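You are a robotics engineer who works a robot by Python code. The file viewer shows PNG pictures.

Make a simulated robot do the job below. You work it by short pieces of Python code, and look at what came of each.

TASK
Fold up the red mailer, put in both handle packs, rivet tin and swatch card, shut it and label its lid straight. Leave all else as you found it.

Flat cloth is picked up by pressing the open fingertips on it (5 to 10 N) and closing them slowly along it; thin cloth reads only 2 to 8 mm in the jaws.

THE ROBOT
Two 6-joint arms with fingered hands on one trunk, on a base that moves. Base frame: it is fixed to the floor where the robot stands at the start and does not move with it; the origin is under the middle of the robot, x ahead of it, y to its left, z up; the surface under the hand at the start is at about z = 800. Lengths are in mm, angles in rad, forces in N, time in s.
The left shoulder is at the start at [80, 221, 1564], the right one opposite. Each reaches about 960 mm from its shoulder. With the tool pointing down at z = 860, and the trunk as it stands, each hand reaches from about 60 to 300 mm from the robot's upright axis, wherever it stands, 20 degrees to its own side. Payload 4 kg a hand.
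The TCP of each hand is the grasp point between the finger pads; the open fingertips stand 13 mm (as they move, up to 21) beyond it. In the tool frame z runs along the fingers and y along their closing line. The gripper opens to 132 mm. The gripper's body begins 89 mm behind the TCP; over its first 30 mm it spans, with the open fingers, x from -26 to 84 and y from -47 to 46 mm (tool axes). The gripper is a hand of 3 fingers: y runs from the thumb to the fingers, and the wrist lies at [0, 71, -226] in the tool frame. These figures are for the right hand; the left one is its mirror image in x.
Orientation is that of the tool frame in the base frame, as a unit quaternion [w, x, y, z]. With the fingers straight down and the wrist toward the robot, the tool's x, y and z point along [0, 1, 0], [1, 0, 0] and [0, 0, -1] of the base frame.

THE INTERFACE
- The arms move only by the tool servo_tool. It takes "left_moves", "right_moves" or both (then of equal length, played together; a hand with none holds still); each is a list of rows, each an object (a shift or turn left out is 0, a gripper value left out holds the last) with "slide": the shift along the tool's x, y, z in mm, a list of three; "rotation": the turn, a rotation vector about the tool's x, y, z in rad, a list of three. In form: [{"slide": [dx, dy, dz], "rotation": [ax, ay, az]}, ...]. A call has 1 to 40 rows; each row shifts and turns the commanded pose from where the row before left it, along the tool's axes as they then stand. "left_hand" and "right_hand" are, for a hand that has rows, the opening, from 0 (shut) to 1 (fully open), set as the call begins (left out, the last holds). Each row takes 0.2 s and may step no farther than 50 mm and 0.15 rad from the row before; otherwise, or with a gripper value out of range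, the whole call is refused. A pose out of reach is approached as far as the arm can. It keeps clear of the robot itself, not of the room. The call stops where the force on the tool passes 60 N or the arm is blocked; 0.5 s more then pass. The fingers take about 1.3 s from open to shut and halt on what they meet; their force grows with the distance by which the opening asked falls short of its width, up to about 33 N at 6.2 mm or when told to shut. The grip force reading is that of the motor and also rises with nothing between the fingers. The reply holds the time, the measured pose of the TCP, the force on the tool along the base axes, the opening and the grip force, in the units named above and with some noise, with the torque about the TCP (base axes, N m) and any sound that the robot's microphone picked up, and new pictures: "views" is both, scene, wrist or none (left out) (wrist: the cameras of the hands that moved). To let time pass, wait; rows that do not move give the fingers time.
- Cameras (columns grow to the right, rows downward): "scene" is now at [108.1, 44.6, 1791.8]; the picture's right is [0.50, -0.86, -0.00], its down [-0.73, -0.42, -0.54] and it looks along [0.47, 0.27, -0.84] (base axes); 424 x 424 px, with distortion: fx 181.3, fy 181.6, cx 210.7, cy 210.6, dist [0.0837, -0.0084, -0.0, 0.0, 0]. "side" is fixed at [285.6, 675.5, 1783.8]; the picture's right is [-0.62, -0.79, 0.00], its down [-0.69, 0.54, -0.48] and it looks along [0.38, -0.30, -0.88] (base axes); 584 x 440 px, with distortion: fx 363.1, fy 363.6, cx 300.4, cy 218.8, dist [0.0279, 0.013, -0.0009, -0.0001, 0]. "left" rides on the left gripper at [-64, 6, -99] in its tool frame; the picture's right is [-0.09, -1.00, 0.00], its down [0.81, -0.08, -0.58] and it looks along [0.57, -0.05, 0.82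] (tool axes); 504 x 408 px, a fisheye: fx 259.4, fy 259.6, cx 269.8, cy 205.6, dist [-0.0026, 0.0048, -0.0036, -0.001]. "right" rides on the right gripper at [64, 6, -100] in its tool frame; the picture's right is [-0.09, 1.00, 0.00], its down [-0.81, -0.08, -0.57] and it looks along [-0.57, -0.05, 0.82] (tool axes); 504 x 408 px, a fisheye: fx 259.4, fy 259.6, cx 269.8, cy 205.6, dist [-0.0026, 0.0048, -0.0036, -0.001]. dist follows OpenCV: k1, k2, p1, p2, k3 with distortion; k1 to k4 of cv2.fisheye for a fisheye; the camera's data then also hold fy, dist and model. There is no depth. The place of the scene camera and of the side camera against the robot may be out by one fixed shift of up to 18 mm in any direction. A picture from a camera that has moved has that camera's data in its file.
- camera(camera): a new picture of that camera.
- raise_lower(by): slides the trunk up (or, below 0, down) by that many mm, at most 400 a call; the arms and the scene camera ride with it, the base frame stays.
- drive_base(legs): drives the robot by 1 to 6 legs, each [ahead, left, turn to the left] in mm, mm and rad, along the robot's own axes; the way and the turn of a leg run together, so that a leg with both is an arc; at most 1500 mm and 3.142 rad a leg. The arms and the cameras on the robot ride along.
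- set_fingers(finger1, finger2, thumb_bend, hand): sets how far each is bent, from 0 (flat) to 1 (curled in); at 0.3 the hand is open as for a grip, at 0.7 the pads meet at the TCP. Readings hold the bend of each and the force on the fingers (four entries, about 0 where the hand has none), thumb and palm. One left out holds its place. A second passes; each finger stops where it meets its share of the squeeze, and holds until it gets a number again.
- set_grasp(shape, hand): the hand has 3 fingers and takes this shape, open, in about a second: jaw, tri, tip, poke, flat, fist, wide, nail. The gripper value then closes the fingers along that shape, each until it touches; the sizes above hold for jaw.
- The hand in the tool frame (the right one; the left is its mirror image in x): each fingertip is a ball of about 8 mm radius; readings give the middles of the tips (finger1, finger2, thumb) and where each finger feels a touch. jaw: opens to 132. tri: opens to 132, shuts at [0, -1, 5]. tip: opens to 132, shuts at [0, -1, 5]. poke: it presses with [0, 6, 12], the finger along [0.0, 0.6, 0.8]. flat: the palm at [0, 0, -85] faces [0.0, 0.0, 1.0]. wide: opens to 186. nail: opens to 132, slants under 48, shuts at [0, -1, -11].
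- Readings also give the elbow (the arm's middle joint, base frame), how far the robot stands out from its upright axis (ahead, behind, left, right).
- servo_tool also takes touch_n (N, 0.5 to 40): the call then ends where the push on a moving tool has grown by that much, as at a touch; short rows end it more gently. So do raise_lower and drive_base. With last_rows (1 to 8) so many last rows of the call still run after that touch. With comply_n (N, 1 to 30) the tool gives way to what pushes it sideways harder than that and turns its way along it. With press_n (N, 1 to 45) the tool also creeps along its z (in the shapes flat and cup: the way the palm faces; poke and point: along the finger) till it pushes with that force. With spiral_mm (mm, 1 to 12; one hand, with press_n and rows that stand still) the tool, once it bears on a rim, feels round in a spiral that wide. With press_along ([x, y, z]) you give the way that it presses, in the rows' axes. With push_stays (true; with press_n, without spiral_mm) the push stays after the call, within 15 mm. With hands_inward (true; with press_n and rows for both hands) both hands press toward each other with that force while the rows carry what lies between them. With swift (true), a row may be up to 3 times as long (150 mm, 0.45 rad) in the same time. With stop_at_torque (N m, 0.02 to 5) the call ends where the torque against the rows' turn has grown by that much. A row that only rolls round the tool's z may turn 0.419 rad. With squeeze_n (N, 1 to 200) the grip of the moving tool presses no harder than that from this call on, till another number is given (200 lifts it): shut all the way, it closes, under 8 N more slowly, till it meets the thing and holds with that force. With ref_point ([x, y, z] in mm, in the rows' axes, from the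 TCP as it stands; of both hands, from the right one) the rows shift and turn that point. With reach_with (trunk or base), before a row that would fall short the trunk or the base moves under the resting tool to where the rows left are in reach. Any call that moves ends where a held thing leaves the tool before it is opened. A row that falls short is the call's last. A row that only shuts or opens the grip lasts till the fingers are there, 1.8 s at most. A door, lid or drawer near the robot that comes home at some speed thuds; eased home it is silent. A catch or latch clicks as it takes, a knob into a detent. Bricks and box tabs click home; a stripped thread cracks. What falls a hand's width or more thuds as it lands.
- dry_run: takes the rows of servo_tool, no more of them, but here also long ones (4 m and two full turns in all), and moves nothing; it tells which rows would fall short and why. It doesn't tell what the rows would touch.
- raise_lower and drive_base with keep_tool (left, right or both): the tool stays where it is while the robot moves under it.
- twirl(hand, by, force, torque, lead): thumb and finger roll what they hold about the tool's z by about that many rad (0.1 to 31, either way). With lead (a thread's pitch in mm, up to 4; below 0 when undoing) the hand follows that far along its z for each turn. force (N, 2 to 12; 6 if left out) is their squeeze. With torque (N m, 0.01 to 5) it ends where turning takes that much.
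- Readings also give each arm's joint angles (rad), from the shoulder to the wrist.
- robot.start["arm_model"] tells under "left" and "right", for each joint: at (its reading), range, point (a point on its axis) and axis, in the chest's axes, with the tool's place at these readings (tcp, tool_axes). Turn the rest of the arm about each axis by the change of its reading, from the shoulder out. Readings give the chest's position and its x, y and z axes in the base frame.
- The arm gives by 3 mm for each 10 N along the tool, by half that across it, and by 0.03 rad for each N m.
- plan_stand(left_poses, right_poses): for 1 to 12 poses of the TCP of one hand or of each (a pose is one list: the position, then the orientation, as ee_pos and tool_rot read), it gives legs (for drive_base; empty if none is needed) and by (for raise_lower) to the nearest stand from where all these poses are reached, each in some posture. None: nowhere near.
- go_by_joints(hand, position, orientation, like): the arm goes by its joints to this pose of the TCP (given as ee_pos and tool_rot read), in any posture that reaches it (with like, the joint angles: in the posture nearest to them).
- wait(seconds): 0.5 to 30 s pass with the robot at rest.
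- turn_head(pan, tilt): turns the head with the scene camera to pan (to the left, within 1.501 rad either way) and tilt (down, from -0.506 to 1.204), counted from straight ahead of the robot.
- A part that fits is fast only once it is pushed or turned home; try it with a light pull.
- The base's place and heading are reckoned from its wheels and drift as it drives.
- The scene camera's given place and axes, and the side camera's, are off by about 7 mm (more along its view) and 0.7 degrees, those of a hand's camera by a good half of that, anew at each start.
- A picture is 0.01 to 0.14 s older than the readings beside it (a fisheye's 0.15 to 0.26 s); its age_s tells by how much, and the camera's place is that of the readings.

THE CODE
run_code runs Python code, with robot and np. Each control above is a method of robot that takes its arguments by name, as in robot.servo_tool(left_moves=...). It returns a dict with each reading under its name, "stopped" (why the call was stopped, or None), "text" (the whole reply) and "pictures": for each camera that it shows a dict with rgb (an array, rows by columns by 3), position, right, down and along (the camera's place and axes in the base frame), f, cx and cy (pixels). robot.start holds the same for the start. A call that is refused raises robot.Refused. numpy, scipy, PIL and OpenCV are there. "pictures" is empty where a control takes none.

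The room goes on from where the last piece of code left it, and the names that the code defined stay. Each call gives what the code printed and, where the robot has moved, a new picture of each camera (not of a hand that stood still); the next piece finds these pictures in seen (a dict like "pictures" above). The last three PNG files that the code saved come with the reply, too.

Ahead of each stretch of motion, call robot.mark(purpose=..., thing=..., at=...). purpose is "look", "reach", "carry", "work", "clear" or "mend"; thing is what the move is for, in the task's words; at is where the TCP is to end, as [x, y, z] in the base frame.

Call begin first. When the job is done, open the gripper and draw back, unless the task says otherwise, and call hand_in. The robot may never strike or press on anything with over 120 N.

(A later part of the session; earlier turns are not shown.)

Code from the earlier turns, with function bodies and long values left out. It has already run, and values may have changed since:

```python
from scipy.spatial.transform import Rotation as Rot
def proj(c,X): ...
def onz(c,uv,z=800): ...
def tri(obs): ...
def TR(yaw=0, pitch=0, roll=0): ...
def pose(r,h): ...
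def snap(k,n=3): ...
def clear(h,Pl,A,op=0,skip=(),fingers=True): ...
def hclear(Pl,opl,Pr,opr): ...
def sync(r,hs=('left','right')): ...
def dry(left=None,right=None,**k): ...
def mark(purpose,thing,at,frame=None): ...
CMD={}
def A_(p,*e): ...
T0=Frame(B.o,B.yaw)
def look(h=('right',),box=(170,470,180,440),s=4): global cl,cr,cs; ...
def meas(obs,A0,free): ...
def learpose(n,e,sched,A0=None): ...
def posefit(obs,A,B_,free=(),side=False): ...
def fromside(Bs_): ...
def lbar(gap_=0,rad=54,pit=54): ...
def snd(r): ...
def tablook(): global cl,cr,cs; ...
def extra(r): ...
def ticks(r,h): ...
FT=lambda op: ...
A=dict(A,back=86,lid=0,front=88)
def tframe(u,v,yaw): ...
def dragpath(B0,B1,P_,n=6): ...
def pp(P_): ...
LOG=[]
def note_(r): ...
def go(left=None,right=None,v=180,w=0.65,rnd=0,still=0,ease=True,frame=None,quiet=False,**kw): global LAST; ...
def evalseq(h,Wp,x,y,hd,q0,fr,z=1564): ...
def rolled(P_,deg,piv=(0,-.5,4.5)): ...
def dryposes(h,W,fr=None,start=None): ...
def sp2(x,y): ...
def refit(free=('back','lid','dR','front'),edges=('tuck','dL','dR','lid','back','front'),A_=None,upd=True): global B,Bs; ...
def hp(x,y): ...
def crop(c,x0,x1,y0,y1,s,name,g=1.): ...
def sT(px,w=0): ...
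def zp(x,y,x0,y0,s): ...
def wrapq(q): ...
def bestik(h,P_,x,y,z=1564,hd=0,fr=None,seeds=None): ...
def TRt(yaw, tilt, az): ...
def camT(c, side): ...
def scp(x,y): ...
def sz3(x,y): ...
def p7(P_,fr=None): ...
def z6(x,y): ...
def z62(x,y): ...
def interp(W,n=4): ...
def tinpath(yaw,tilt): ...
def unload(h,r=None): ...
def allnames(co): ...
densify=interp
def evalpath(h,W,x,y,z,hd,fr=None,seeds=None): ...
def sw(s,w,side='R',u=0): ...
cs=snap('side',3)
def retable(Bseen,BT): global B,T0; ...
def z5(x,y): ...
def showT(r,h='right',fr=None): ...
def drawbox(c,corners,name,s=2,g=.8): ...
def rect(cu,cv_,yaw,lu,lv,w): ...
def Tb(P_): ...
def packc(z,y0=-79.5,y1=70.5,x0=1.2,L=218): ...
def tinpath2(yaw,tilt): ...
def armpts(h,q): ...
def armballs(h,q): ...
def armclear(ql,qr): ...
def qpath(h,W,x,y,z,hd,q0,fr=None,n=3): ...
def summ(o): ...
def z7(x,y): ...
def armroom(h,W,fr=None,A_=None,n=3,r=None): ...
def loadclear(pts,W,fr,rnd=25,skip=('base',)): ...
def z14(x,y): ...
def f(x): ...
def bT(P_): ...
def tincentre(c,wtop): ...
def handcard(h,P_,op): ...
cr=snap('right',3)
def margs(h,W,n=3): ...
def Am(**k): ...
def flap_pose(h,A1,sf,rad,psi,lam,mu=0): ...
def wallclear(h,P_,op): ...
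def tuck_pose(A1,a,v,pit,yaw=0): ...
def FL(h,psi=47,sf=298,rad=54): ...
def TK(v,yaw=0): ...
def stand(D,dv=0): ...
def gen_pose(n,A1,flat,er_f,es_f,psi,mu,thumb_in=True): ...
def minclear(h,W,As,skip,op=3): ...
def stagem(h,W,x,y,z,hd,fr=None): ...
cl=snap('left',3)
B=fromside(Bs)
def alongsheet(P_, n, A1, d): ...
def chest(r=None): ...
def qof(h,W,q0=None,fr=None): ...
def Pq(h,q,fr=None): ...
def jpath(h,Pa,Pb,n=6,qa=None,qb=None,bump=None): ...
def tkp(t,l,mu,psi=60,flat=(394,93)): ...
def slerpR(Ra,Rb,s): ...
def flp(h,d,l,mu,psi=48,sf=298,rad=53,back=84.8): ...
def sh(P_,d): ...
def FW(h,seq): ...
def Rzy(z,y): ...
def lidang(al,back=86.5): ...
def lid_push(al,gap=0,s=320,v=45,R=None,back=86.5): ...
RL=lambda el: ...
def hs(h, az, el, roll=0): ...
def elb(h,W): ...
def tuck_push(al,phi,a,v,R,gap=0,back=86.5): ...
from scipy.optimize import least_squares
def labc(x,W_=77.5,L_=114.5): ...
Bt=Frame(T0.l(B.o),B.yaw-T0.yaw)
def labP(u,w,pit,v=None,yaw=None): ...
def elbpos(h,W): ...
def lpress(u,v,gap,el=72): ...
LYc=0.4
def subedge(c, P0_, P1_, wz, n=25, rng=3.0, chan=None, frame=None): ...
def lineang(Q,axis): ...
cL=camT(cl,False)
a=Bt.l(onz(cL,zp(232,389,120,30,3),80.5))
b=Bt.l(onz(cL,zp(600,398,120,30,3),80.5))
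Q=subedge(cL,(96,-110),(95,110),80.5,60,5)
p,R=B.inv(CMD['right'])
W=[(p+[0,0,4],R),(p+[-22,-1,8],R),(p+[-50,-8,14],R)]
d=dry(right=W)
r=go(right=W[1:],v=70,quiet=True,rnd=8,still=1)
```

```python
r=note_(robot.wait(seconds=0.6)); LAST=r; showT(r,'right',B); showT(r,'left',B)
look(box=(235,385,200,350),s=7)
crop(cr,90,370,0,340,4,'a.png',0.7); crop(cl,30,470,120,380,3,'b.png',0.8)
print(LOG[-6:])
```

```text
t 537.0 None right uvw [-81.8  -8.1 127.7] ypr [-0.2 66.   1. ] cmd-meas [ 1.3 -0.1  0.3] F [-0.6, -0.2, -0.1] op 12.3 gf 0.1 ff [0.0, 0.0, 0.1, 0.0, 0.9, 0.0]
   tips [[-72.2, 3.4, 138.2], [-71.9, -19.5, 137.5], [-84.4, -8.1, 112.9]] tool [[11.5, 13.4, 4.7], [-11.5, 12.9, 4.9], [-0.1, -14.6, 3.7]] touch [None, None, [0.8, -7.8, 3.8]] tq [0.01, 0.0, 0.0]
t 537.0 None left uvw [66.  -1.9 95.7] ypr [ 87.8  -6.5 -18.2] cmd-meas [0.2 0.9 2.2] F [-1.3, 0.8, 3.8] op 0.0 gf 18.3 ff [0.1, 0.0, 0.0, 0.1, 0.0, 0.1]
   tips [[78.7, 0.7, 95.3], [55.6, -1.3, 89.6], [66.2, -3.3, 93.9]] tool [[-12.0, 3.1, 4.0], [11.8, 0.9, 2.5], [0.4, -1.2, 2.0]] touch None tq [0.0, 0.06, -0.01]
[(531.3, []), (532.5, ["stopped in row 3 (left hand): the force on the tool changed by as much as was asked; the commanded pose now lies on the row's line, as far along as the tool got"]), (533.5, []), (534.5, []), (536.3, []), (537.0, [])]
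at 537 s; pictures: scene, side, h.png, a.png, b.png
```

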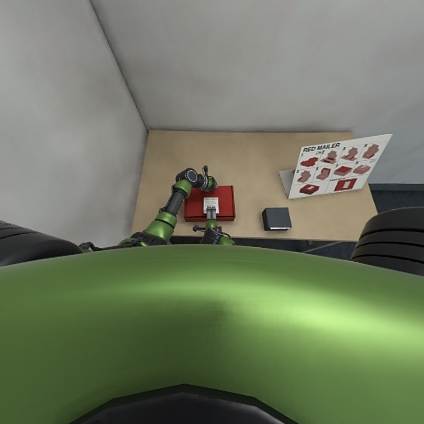

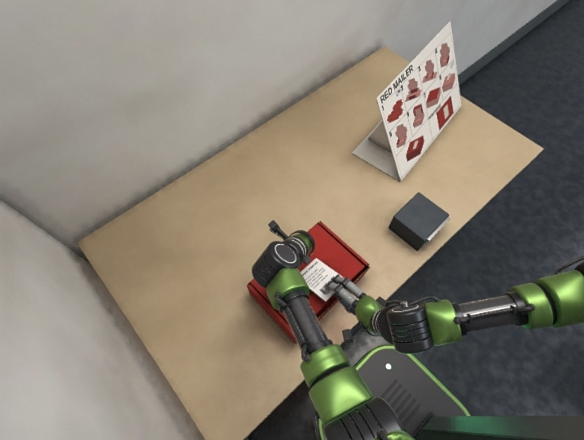

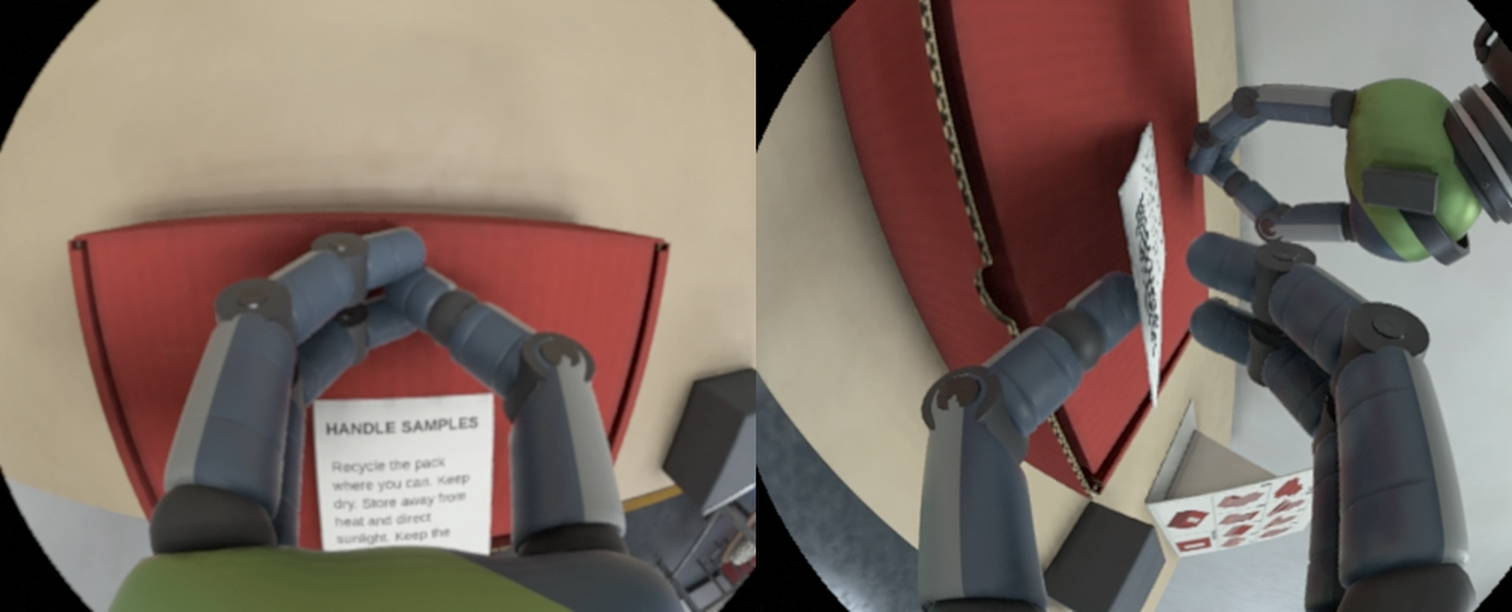

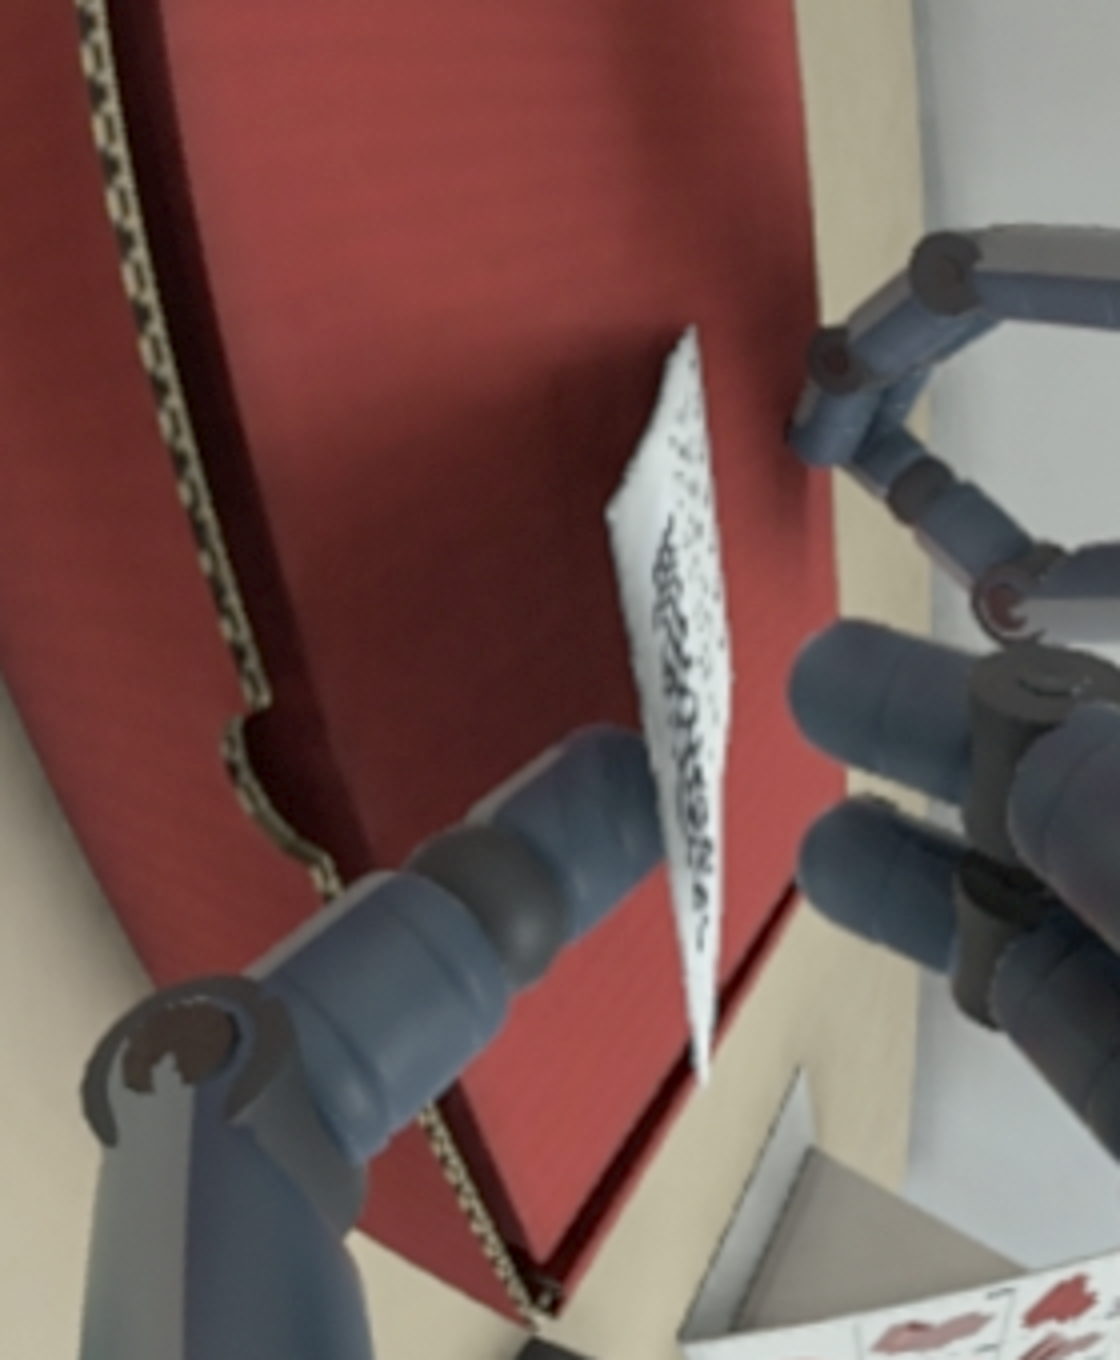

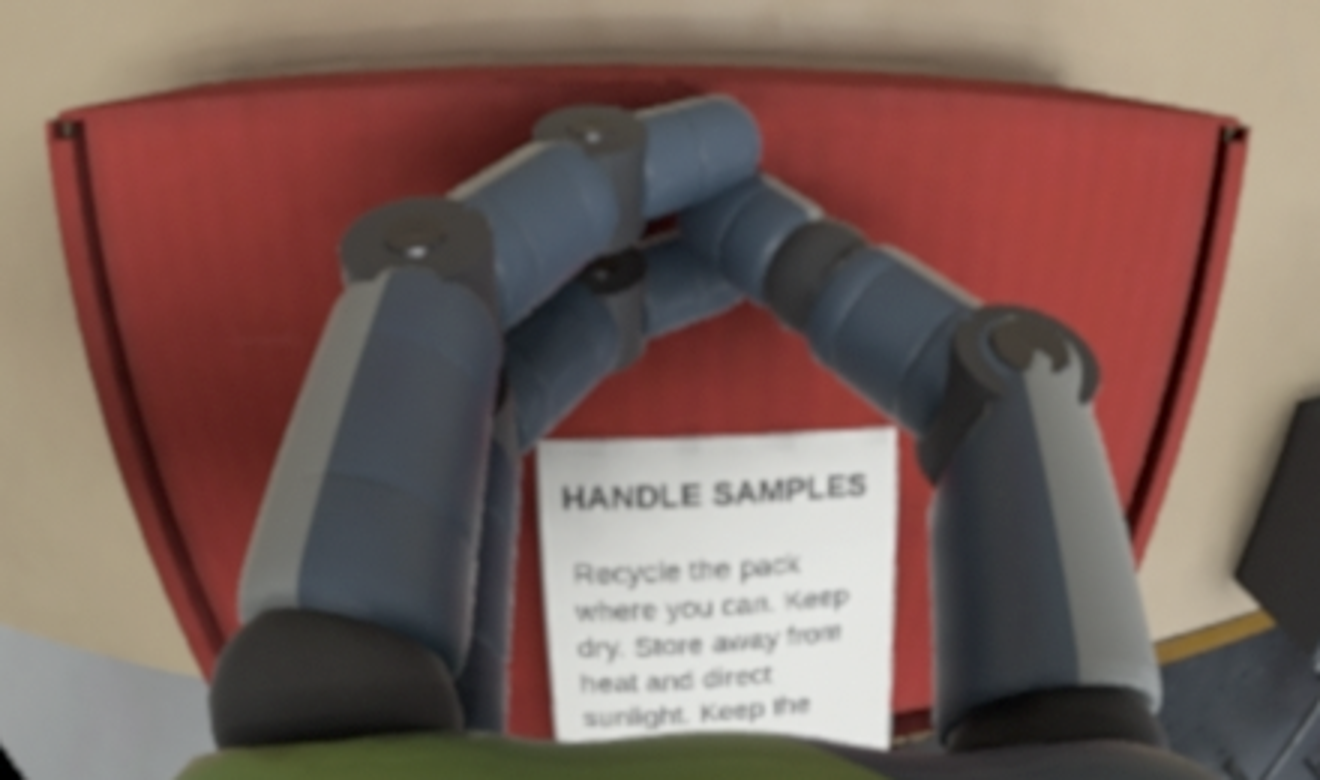

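```python
cL=camT(cl,False); cS=camT(cs,True); cR=camT(cr,False)
Q=subedge(cL,(84,-110),(83,-60),80.5,20,5); Q2=subedge(cL,(83,60),(82,110),80.5,20,5); print('lid back edge',lineang(np.vstack([Q,Q2]),'v'))
for p in ((62,113),(1232,118)): print('back corner',Bt.l(onz(cL,zp(*p,30,120,3),80.5)).round(1))
print('side: br corner before/after',Bt.l(onz(cS,zp(565,152,235,200,7),80)).round(1),Bt.l(onz(cS,zp(583,166,235,200,7),80)).round(1),' fr',Bt.l(onz(cS,zp(889,452,235,200,7),78)).round(1),Bt.l(onz(cS,zp(907,468,235,200,7),78)).round(1), 'bl',Bt.l(onz(cS,zp(66,580,235,200,7),82)).round(1),Bt.l(onz(cS,zp(85,597,235,200,7),82)).round(1))
X1,e1=tri([(cL,zp(537,441,30,120,3)),(cR,zp(694,323,90,0,4))]); X2,e2=tri([(cL,zp(896,427,30,120,3)),(cS,zp(572,405,235,200,7))])
print('far left',Bt.l(X1).round(1),np.round(e1,1),'far right',Bt.l(X2).round(1),np.round(e2,1))
a=Bt.l(onz(cL,zp(537,441,30,120,3),82)); b=Bt.l(onz(cL,zp(896,427,30,120,3),82)); print(a.round(1),b.round(1),np.linalg.norm(a-b).round(1),round(float(np.degrees(np.arctan2(*(a-b)[[1,0]]))-90),2))
X3,e3=tri([(cR,zp(606,514,90,0,4)),(cS,zp(636,712,235,200,7))]); Pm=T0.inv(pose(LAST,'right')); print('near left',Bt.l(X3).round(1),np.round(e3,1),'tool',(Pm[1].T@(X3-Pm[0])).round(1))
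crop(cs,235,385,200,350,7,'a.png')
```

```text
lid back edge (-0.72, 85.3, 40)
back corner [ 86.5 130.1  80.5]
back corner [  91.3 -127.4   80.5]
side: br corner before/after [  93.9 -120.6   80. ] [  84.5 -121.5   80. ]  fr [ -80.1 -121.5   78. ] [ -89.  -121.7   78. ] bl [ 90.1 136.7  82. ] [ 80.4 135.7  82. ]
far left [17.6 29.4 81.4] [1.1 1.1] far right [ 15.3 -48.9  76.2] [0.9 0.9]
[17.8 28.2 82. ] [ 18.7 -47.3  82. ] 75.6 0.7
near left [-93.   29.9 126.6] [0.3 0.3] tool [38.1 -5.7 -9.2]
at 537 s; pictures: a.png
```

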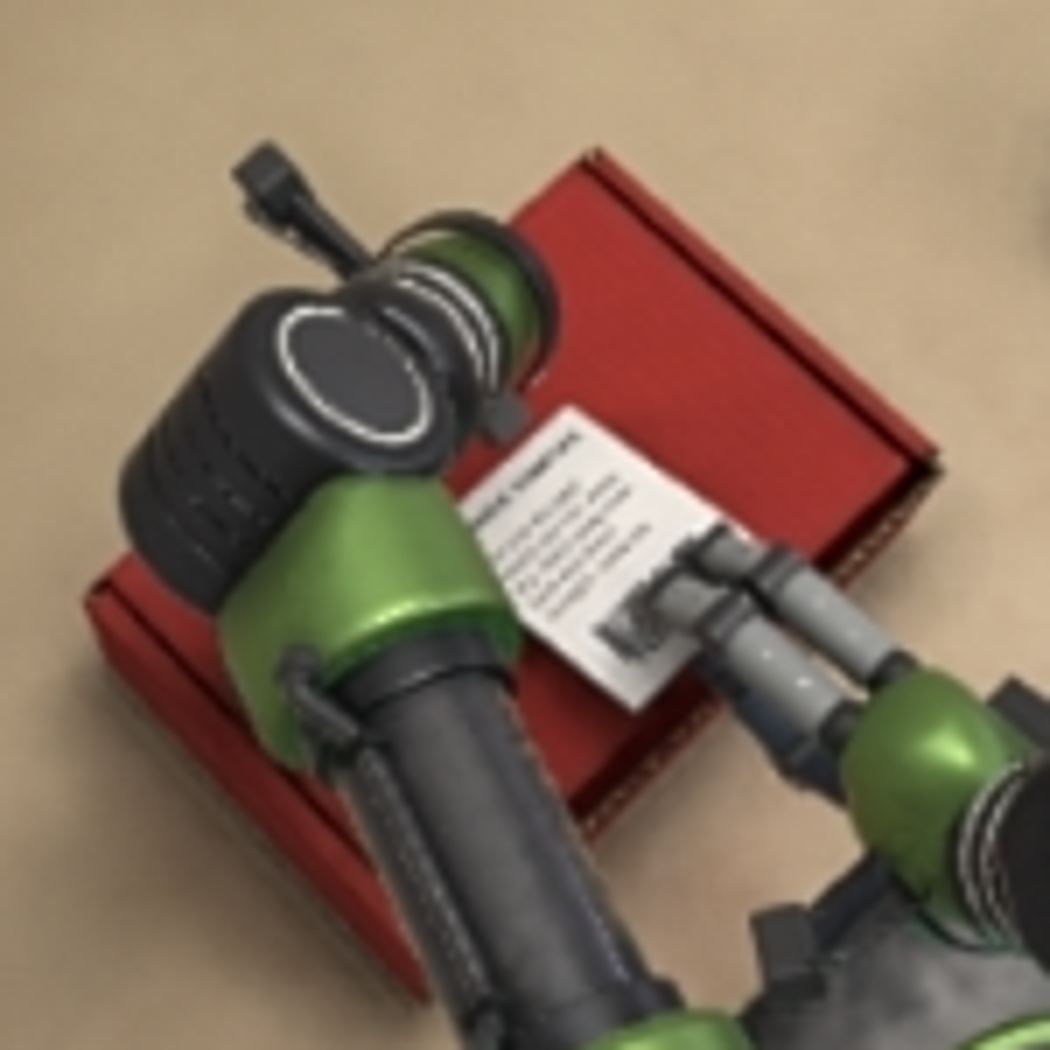

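```python
SH=np.array([-9.4,-0.7,0])
RL2=Rzy((0.07,-0.36,-0.93),(0,1,0))
def lp2(u,v,gap,R=None):
    R=RL2 if R is None else R
    return (np.array([u,v,79.5+9.0+gap])-R@np.array([11.6,2.7,4.1]),R)
def thumbP(u,w,pit,op,v=-0.7):
    R=TR(LYc,pit); return (np.array([u,v,w])-R@np.array([0,-(8.5+op/2),3.7]),R)
lay=A_((-39.7,-0.9,114.5),LYc,63)
rollP=[thumbP(-40,104,55,20),thumbP(-43,98,44,20),thumbP(-46,93,32,20)]
pin=lp2(24,1,0)
print([hclear(pin,0,p,20) for p in [lay]+rollP],pin[0])
Ash=dict(A)
print([clear('right',(p[0]-SH,p[1]),A,op)[0] for p,op in zip([lay]+rollP,(0,20,20,20))])
ql=qof('left',[B.inv(CMD['left']),pin]); 
for p in [lay]+rollP:
    qr=qof('right',[B.inv(CMD['right']),p]); print(armclear(ql,qr),end=' ')
print(np.round(ql,2),np.round(qr,2))
o=armroom('left',[B.inv(CMD['left']),lp2(55,25,55),pin,lp2(-45,1,0)],B)
print(dry(left=[lp2(55,25,55),pin],right=[lay]+rollP)[:200])
```

```text
[(42, 'f1m', 'f1d'), (31, 'cam', 'f1p'), (26, 'body', 'f1p'), (21, 'body', 'f1p')] [35.2 -0.  94.2]
[(6, 'thp', 'lid'), (12, 'thm', 'lid'), (7, 'thd', 'lid'), (3, 'thd', 'lid')]
18 7 1 -7 [-0.2  0.2  0.   1.1  1.1 -1.3  1.4] [-0.6  0.   0.   1.5  0.1 -1.6  0.6]
IK ((0.62, 5), 142) box (115, 'lid') card 484 arms -5 wall 155
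every row is in reach
left fingertips at the last pose, as now bent (base frame): [[578.0, 440.0, 890.0], [554.0, 436.0, 890.0], [566.0, 436.0, 892.0]]
right fingertips at the last pose, as now bent (
at 537 s; pictures: scene, side
```

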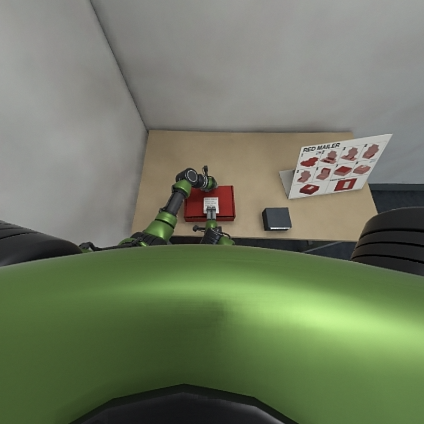

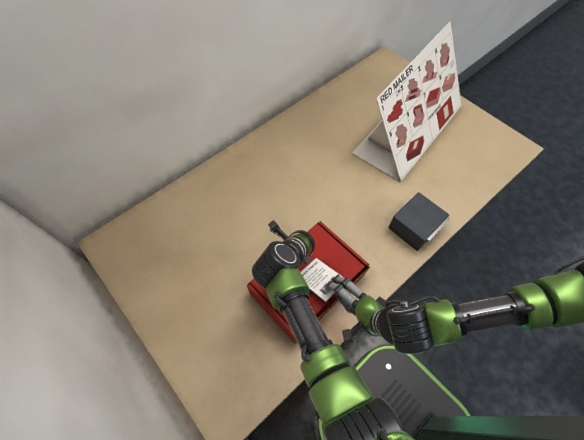

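```python
for zz in ((0.07,-0.36,-0.93),(0.05,-0.5,-0.86),(0.0,-0.55,-0.83),(0.08,-0.6,-0.8)):
    R_=Rzy(zz,(0,1,0)); pin=lp2(24,1,0,R_); ql=qof('left',[B.inv(CMD['left']),pin])
    print(zz,[armclear(ql,qof('right',[B.inv(CMD['right']),p])) for p in [lay]+rollP],[hclear(pin,0,p,20)[0] for p in [lay]+rollP],clear('left',(pin[0]-SH,pin[1]),A,[(-12,3.1,4),(11.6,2.7,4.1),(0.4,-1.2,2)])[:2],np.round(ql,2),wallclear('left',pin,0))
print('now',armclear(np.array(LAST['left_joint angles']),np.array(LAST['right_joint angles'])))
```

```text
(0.07, -0.36, -0.93) [18, 7, 1, -7] [42, 31, 26, 21] [(-2, 'f2d', 'lid'), (29, 'f1d', 'back')] [-0.2  0.2  0.   1.1  1.1 -1.3  1.4] 222
(0.05, -0.5, -0.86) [20, 10, 4, -4] [42, 33, 31, 26] [(-2, 'f2d', 'lid'), (29, 'f1d', 'back')] [-0.1  0.2  0.   1.   1.3 -1.3  1.2] 194
(0.0, -0.55, -0.83) [24, 14, 8, 0] [45, 36, 34, 27] [(-3, 'f1d', 'lid'), (28, 'f1m', 'back')] [-0.1  0.3  0.   0.9  1.3 -1.4  1.2] 184
(0.08, -0.6, -0.8) [20, 10, 4, -4] [41, 31, 29, 23] [(-2, 'f2d', 'lid'), (29, 'f1m', 'back')] [-0.1  0.2  0.   0.9  1.4 -1.4  1.1] 176
now 72
at 537 s; pictures: none, as the robot has not moved
```

```python
RL2=Rzy((0.03,-0.42,-0.9),(0,1,0))
mark('mend','label',lay[0])
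sync(LAST,['left'])
p,R=B.inv(CMD['right']); pl_,Rl_=B.inv(CMD['left'])
r=note_(robot.servo_tool(right_moves=[{}]*2,right_hand=0,squeeze_n=8)); LAST=r; showT(r,'right',B)
WR=[A_((-76,-7,150),LYc,76),A_((-50,-2,154),LYc,80),A_((-33.6,-0.7,148),LYc,80)]
WL=[(pl_+[4,6,22],Rl_),(np.array([62,70,150.]),RL2)]
print(min(hclear(a,0,b,0)[0] for a in densify(WL,3) for b in WR))
d=dry(left=WL,right=WR); assert 'every row' in d,d
r=go(left=WL,right=WR,v=80,w=0.5,rnd=10,quiet=True,still=2); showT(r,'right',B); showT(r,'left',B)
look(box=(235,385,200,350),s=7); crop(cl,60,480,60,380,3,'a.png',0.8)
```

```text
t 538.5 None right uvw [-81.8  -8.1 127.7] ypr [-0.2 66.   1. ] cmd-meas [ 1.3 -0.1  0.3] F [-0.1, -0.8, -0.1] op 3.2 gf 7.5 ff [2.3, 2.0, 0.1, 0.0, 3.0, 0.0]
   tips [[-77.2, 4.4, 129.3], [-76.0, -20.1, 130.6], [-82.8, -7.8, 117.1]] tool [[12.5, 3.3, 3.7], [-12.1, 5.0, 4.0], [0.2, -10.1, 3.4]] touch [[12.1, -3.1, 2.8], [-11.8, -1.6, 3.0], [0.2, -2.9, 3.6]] tq [0.01, -0.02, -0.01]
38
t 540.6 None right uvw [-33.6  -0.5 148.3] ypr [ 0.3 79.8  0.3] cmd-meas [-0.  -0.2 -0.3] F [0.2, -0.5, -0.7] op 3.2 gf 8.0 ff [2.3, 2.0, 0.0, 0.1, 3.2, 0.0]
   tips [[-29.5, 12.1, 151.0], [-28.6, -12.5, 152.5], [-32.0, -0.2, 137.8]] tool [[12.5, 3.3, 3.7], [-12.1, 5.0, 4.0], [0.2, -10.1, 3.4]] touch [[10.8, -2.6, 3.2], [-11.7, -2.2, 3.4], [0.9, -2.8, 2.5]] tq [0.02, 0.01, 0.02]
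t 540.6 None left uvw [ 61.4  71.  149.4] ypr [ 89.2 -25.3  -2. ] cmd-meas [ 0.6 -1.   0.6] F [-0.4, 0.1, -0.8] op 0.0 gf 17.9 ff [0.1, 0.1, 0.0, 0.0, 0.0, 0.0]
   tips [[73.6, 72.1, 144.9], [49.6, 71.9, 145.6], [61.0, 69.0, 148.1]] tool [[-12.0, 3.1, 4.0], [11.9, 2.3, 2.7], [0.4, -1.2, 2.0]] touch None tq [-0.02, 0.0, 0.02]
at 541 s; pictures: scene, right, left, side, s.png, h.png, a.png
```

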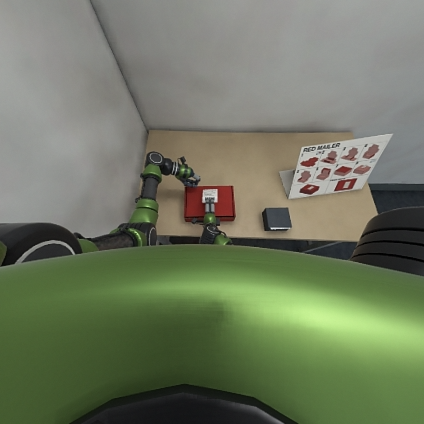

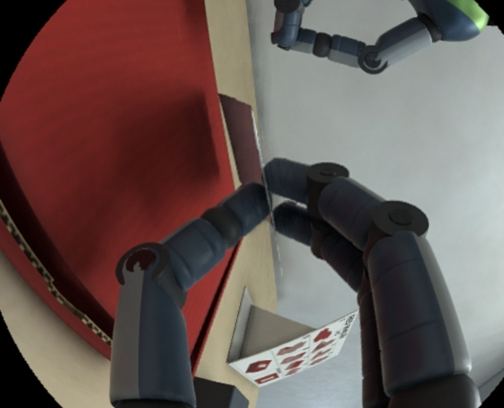

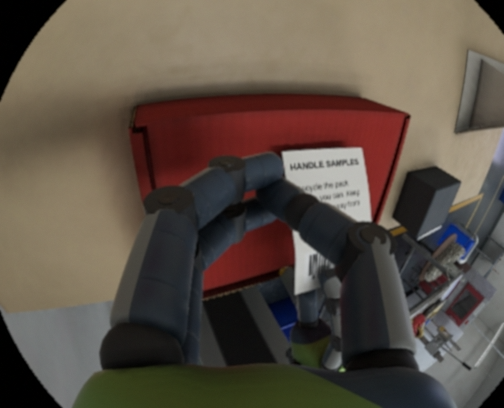

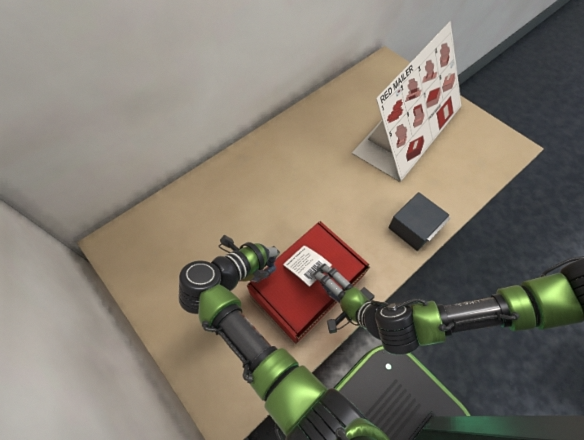

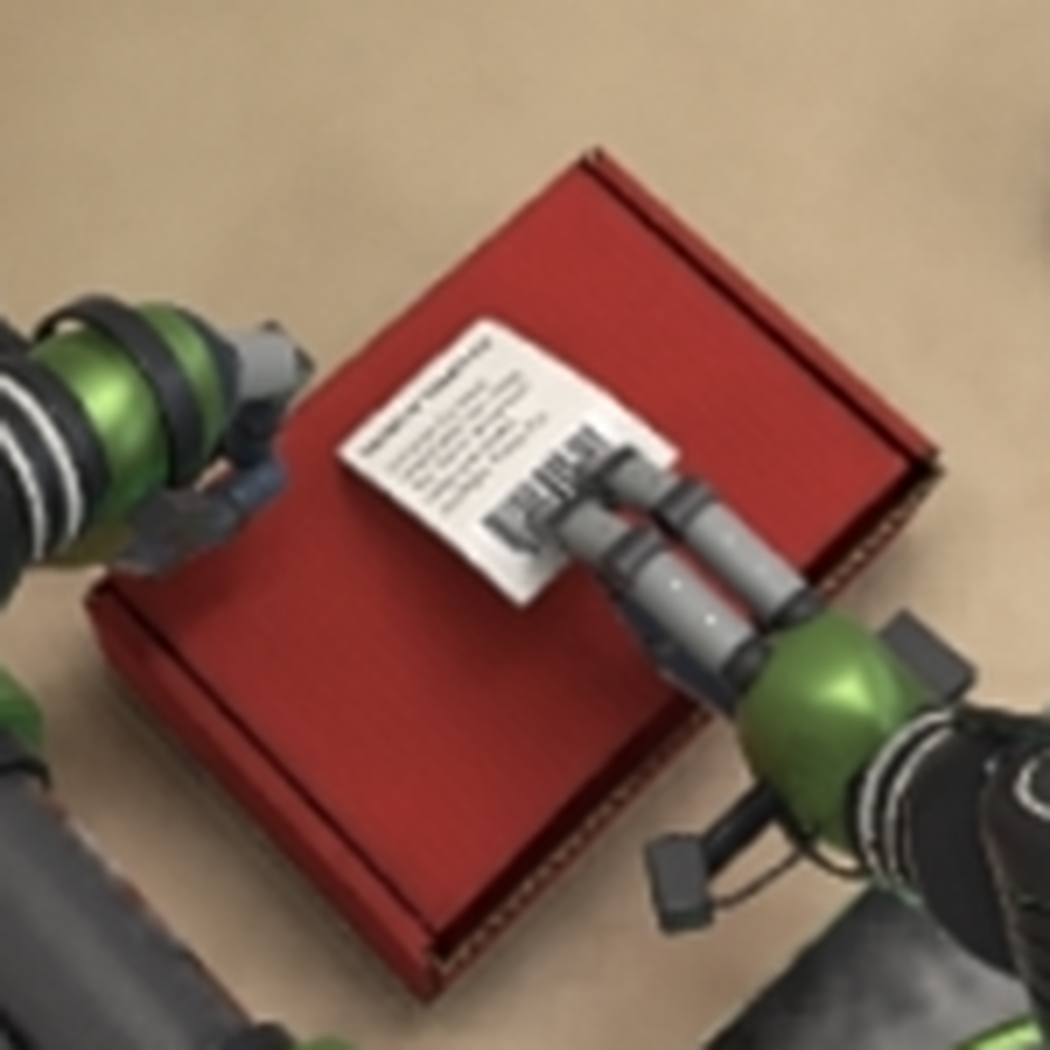

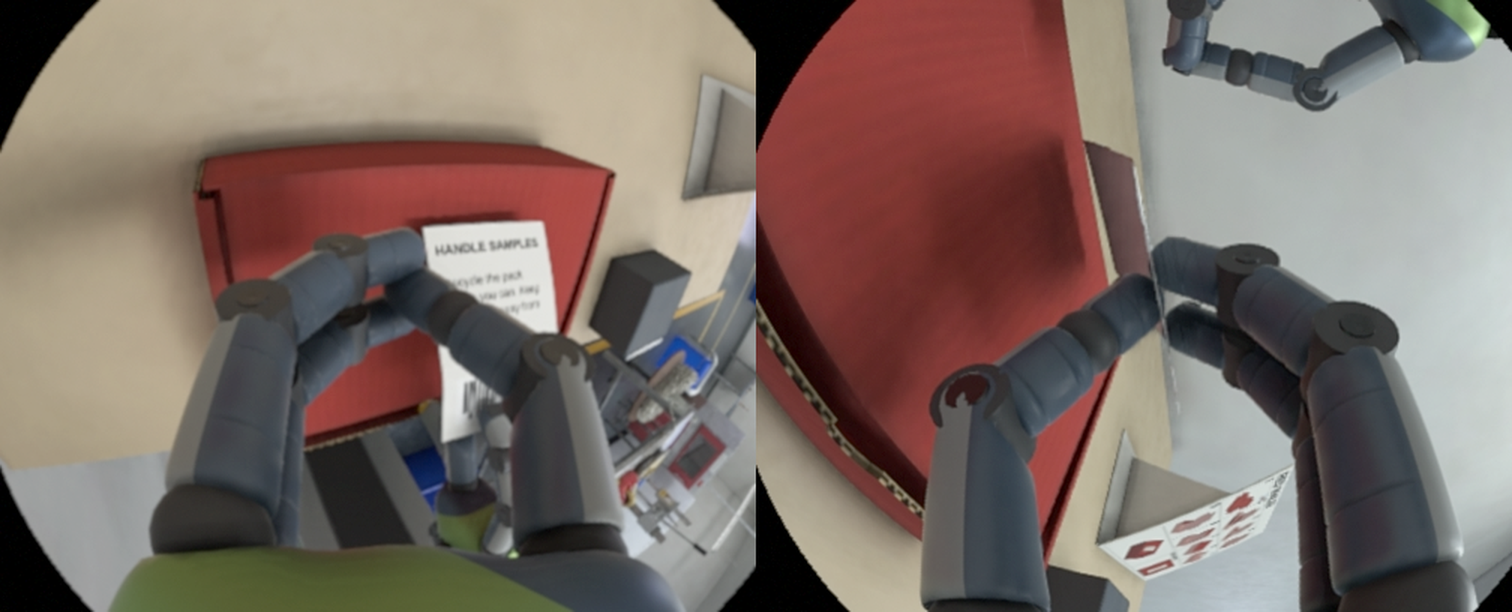

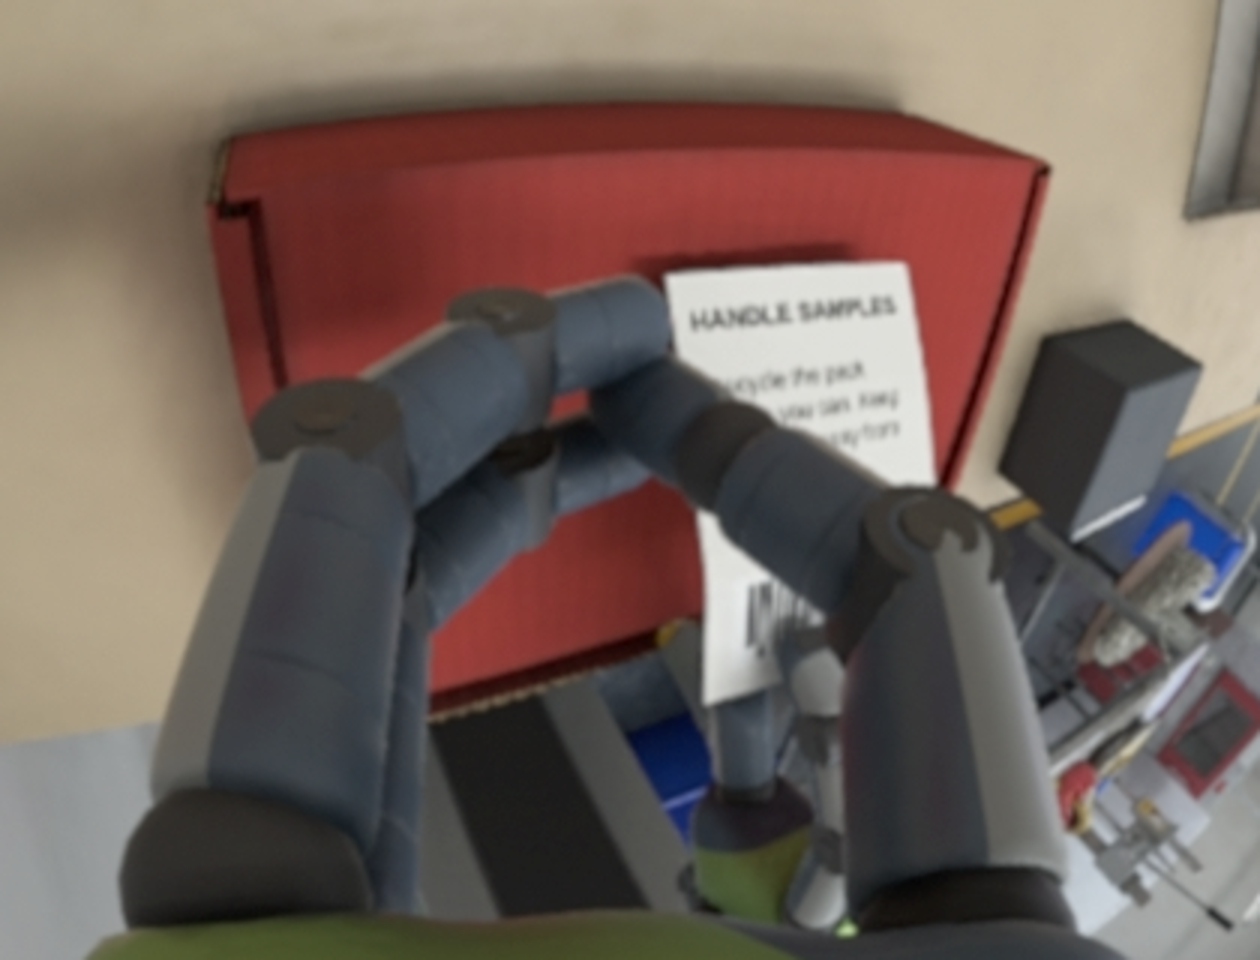

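```python
cL=camT(cl,False); cS=camT(cs,True); cR=camT(cr,False)
fl_l=zp(664,272,60,60,3); fr_l=zp(907,262,60,60,3); fl_s=zp(338,455,235,200,7); fr_s=zp(484,317,235,200,7)
X1,e1=tri([(cL,fl_l),(cR,(218,93.5))]); print('far left L+R',Bt.l(X1).round(1),np.round(e1,1))
for a,b in ((fl_l,fl_s),(fr_l,fr_s)):
    X,e=tri([(cL,a),(cS,b)]); print(Bt.l(X).round(1),np.round(e,1))
def ang(a,b): return round(float(np.degrees(np.arctan2(*(a-b)[[1,0]]))-90),2)
for w_ in (96,100):
    a=Bt.l(onz(cL,fl_l,w_)); b=Bt.l(onz(cL,fr_l,w_)); print('L',w_,((a+b)/2).round(1),np.linalg.norm(a-b).round(1),ang(a,b))
    a=Bt.l(onz(cS,fl_s,w_-2)); b=Bt.l(onz(cS,fr_s,w_-2)); print('S',w_-2,((a+b)/2).round(1),np.linalg.norm(a-b).round(1),ang(a,b))
Q=subedge(cL,(88,-110),(87,110),80.5,60,5,chan=lambda im:im[...,0]); print('lid back edge L',lineang(Q,'v'))
Qs={k:Bt.l(onz(cS,zp(*p,235,200,7),w_)) for k,(p,w_) in dict(br=((583,166),79),fr=((907,468),76),fl=((440,930),76),bl=((112,590),79)).items()}
print({k:v[:2].round(1).tolist() for k,v in Qs.items()},np.mean(list(Qs.values()),0).round(1),ang(Qs['bl'],Qs['br']),ang(Qs['fl'],Qs['fr']))
a=Bt.l(onz(cS,zp(521,607,235,200,7),146)); b=Bt.l(onz(cS,zp(682,455,235,200,7),146)); print('near S',((a+b)/2).round(1),ang(a,b))
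```

```text
far left L+R [59.7 33.4 94.2] [1.4 1.4]
[57.2 32.7 88.5] [0.9 0.9]
[ 58.6 -42.6  97.5] [1.1 1.1]
L 96 [59.5 -4.7 96. ] 81.6 -1.63
S 94 [56.9 -4.1 94. ] 77.8 2.86
L 100 [ 61.3  -1.3 100. ] 79.4 -1.63
S 98 [55.6 -2.9 98. ] 77.4 2.86
lid back edge L (1.08, 87.3, 60)
{'br': [84.8, -121.9], 'fr': [-88.7, -122.5], 'fl': [-92.6, 120.3], 'bl': [76.8, 126.5]} [-4.9  0.6 77.5] 1.85 0.92
near S [-43.7  -1.2 146. ] 0.95
at 541 s; pictures: none, as the robot has not moved
```

```python
cr=snap('right',4); crop(cr,200,310,80,290,6,'a.png',0.7)
```

```text
at 541 s; pictures: a.png
```

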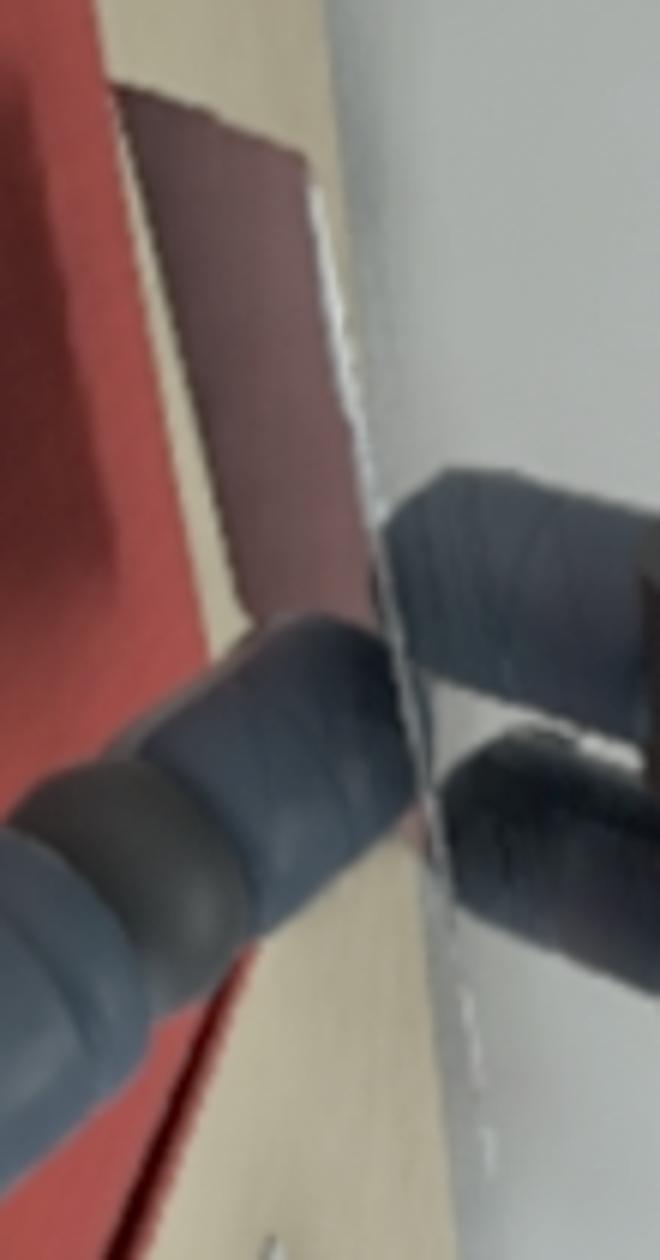

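```python
cR=camT(cr,False); Pm=T0.inv(pose(LAST,'right'))
def labpts(x):
    o=x[:3]; R=Rot.from_euler('zyx',x[3:6],degrees=True).as_matrix(); a1,a2=np.radians(x[6:8]); Wd=x[8]
    pts=[np.zeros(3),np.array([0,0,38.])]; pts.append(pts[-1]+38*np.array([0,-np.sin(a1),np.cos(a1)])); pts.append(pts[-1]+38*np.array([0,-np.sin(a1+a2),np.cos(a1+a2)]))
    ex=np.array([Wd/2,0,0]); C={'nl':pts[0]+ex,'nr':pts[0]-ex,'fl':pts[3]+ex,'fr':pts[3]-ex}
    return {k:o+R@v for k,v in C.items()},R
obs=[('R','fl',zp(110,83,200,80,6)),('R','fr',zp(241,617,200,80,6)),('R','nr',zp(494,1180,200,80,6)),
     ('L','fl',fl_l),('L','fr',fr_l),('L','nl',zp(704,706,60,60,3)),('S','fl',fl_s),('S','fr',fr_s),('S','nl',zp(521,607,235,200,7)),('S','nr',zp(682,455,235,200,7))]
cams={'R':cR,'L':cL,'S':cS}
def res(x):
    C,R=labpts(x); out=[]
    for cn,k,uv in obs:
        X=Pm[0]+Pm[1]@C[k]+{'R':0,'L':x[9:12],'S':x[12:15]}[cn]; out+=list((proj(cams[cn],X)-np.array(uv))/(0.4 if cn=='S' else 0.6))
    out+=list(x[9:15]/2.5)+[(x[8]-76)/1.,(x[7]-10)/8,(x[1]+2.8)/1.5]
    return out
s=least_squares(res,[0,-3,-9.5,-6,0,0,20,10,76,0,0,0,0,0,0]); print(s.x.round(1),np.round(s.fun,1))
C,Rlab=labpts(s.x); print({k:v.round(1).tolist() for k,v in C.items()})
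xl=Bt.inv(Pm)[1]@Rlab[:,0]; print('lateral axis yaw',np.degrees(np.arctan2(xl[1],xl[0]))-90,'tilt',np.degrees(np.arcsin(xl[2])))
J=s.jac; print('sd',np.sqrt(np.diag(np.linalg.inv(J.T@J)))[:8].round(2))
```

```text
[-2.4 -0.8 -6.8 -3.9 -1.2  3.2 15.6 10.  76.5  0.8  3.  -0.1 -3.4  2.3 -1.2] [-0.1  0.2 -0.6 -1.2  0.1  0.5  0.4  0.5  0.5 -0.2 -0.6 -0.5 -0.4 -0.6  0.9  0.4  0.1 -0.3 -0.6 -0.1  0.3  1.2 -0.  -1.3  0.9 -0.5  0.5 -0.   1.3]
{'nl': [35.8, -3.4, -6.2], 'nr': [-40.5, 1.8, -7.5], 'fl': [31.7, -36.0, 101.0], 'fr': [-44.6, -30.8, 99.7]}
lateral axis yaw 0.3040581752554772 tilt -3.9865787970019086
sd [0.8 0.3 0.8 0.4 0.4 4.1 8.7 8. ]
at 541 s; pictures: none, as the robot has not moved
```

```python
Rl0=Rot.from_euler('zyx',[-3.9,-1.2,0],degrees=True).as_matrix(); Pp=np.array([-2.6,-1.3,4.]); LY=0.85; LIDC=np.array([-1.5,-1.5])
def labP2(u,w,pit):
    R=TR(LY,pit)@Rl0.T; v=LIDC[1]+(u-LIDC[0])*np.sin(np.radians(LY)); return (np.array([u,v,w])-R@Pp,R)
WR=[labP2(-33.2,139,80),labP2(-33.7,129,80),labP2(-37.5,120,72),labP2(-40.5,113.5,63)]
print([w_[0].round(1) for w_ in WR],clear('right',(WR[-1][0]-SH,WR[-1][1]),A,3)[:1])
WL=[(np.array([50,30,140.]),RL2),lp2(17,-1,24)]
print(hclear(lp2(17,-1,0),0,WR[-1],0))
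d=dry(left=WL,right=WR); assert 'every row' in d,d
r=go(right=WR[:1],v=30,w=0.25,quiet=True,ease=False)
r=go(left=WL,right=WR[1:],v=55,w=0.3,rnd=4,quiet=True,still=1); showT(r,'right',B); showT(r,'left',B)
look(box=(235,385,200,350),s=7); crop(cl,60,480,60,380,3,'a.png',0.8)
```

```text
[array([-37. ,   0.4, 141.1]), array([-37.5,   0.4, 131.1]), array([-40.9,   0.3, 122.6]), array([-43.5,   0.3, 116.6])] [(8, 'thm', 'lid')]
(42, 'f1m', 'f1d')
t 543.8 None right uvw [-43.8   1.2 117.1] ypr [-8.2 62.7  9.8] cmd-meas [ 0.3 -0.9 -0.5] F [0.3, -0.2, -0.3] op 2.9 gf 7.9 ff [2.6, 2.2, 0.0, 0.0, 4.0, 0.0]
   tips [[-39.1, 13.7, 119.4], [-38.5, -11.2, 118.6], [-45.3, 2.3, 106.7]] tool [[12.5, 3.3, 3.7], [-12.3, 4.5, 3.5], [0.2, -10.1, 3.4]] touch [[11.0, -3.8, 3.1], [-11.7, -2.4, 3.3], [0.8, -3.1, 3.1]] tq [0.0, -0.03, -0.02]
t 543.8 None left uvw [ 29.   -1.8 118. ] ypr [ 89.3 -25.1  -2.1] cmd-meas [-0.6  0.1 -0.3] F [-1.2, -0.4, 0.2] op 0.0 gf 18.1 ff [0.0, 0.0, 0.0, 0.0, 0.0, 0.0]
   tips [[41.1, -0.7, 113.5], [17.2, -0.9, 114.2], [28.6, -3.7, 116.7]] tool [[-12.0, 3.1, 4.0], [11.9, 2.3, 2.7], [0.4, -1.2, 2.0]] touch None tq [-0.01, -0.01, 0.0]
at 544 s; pictures: scene, right, left, side, s.png, h.png, a.png
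```

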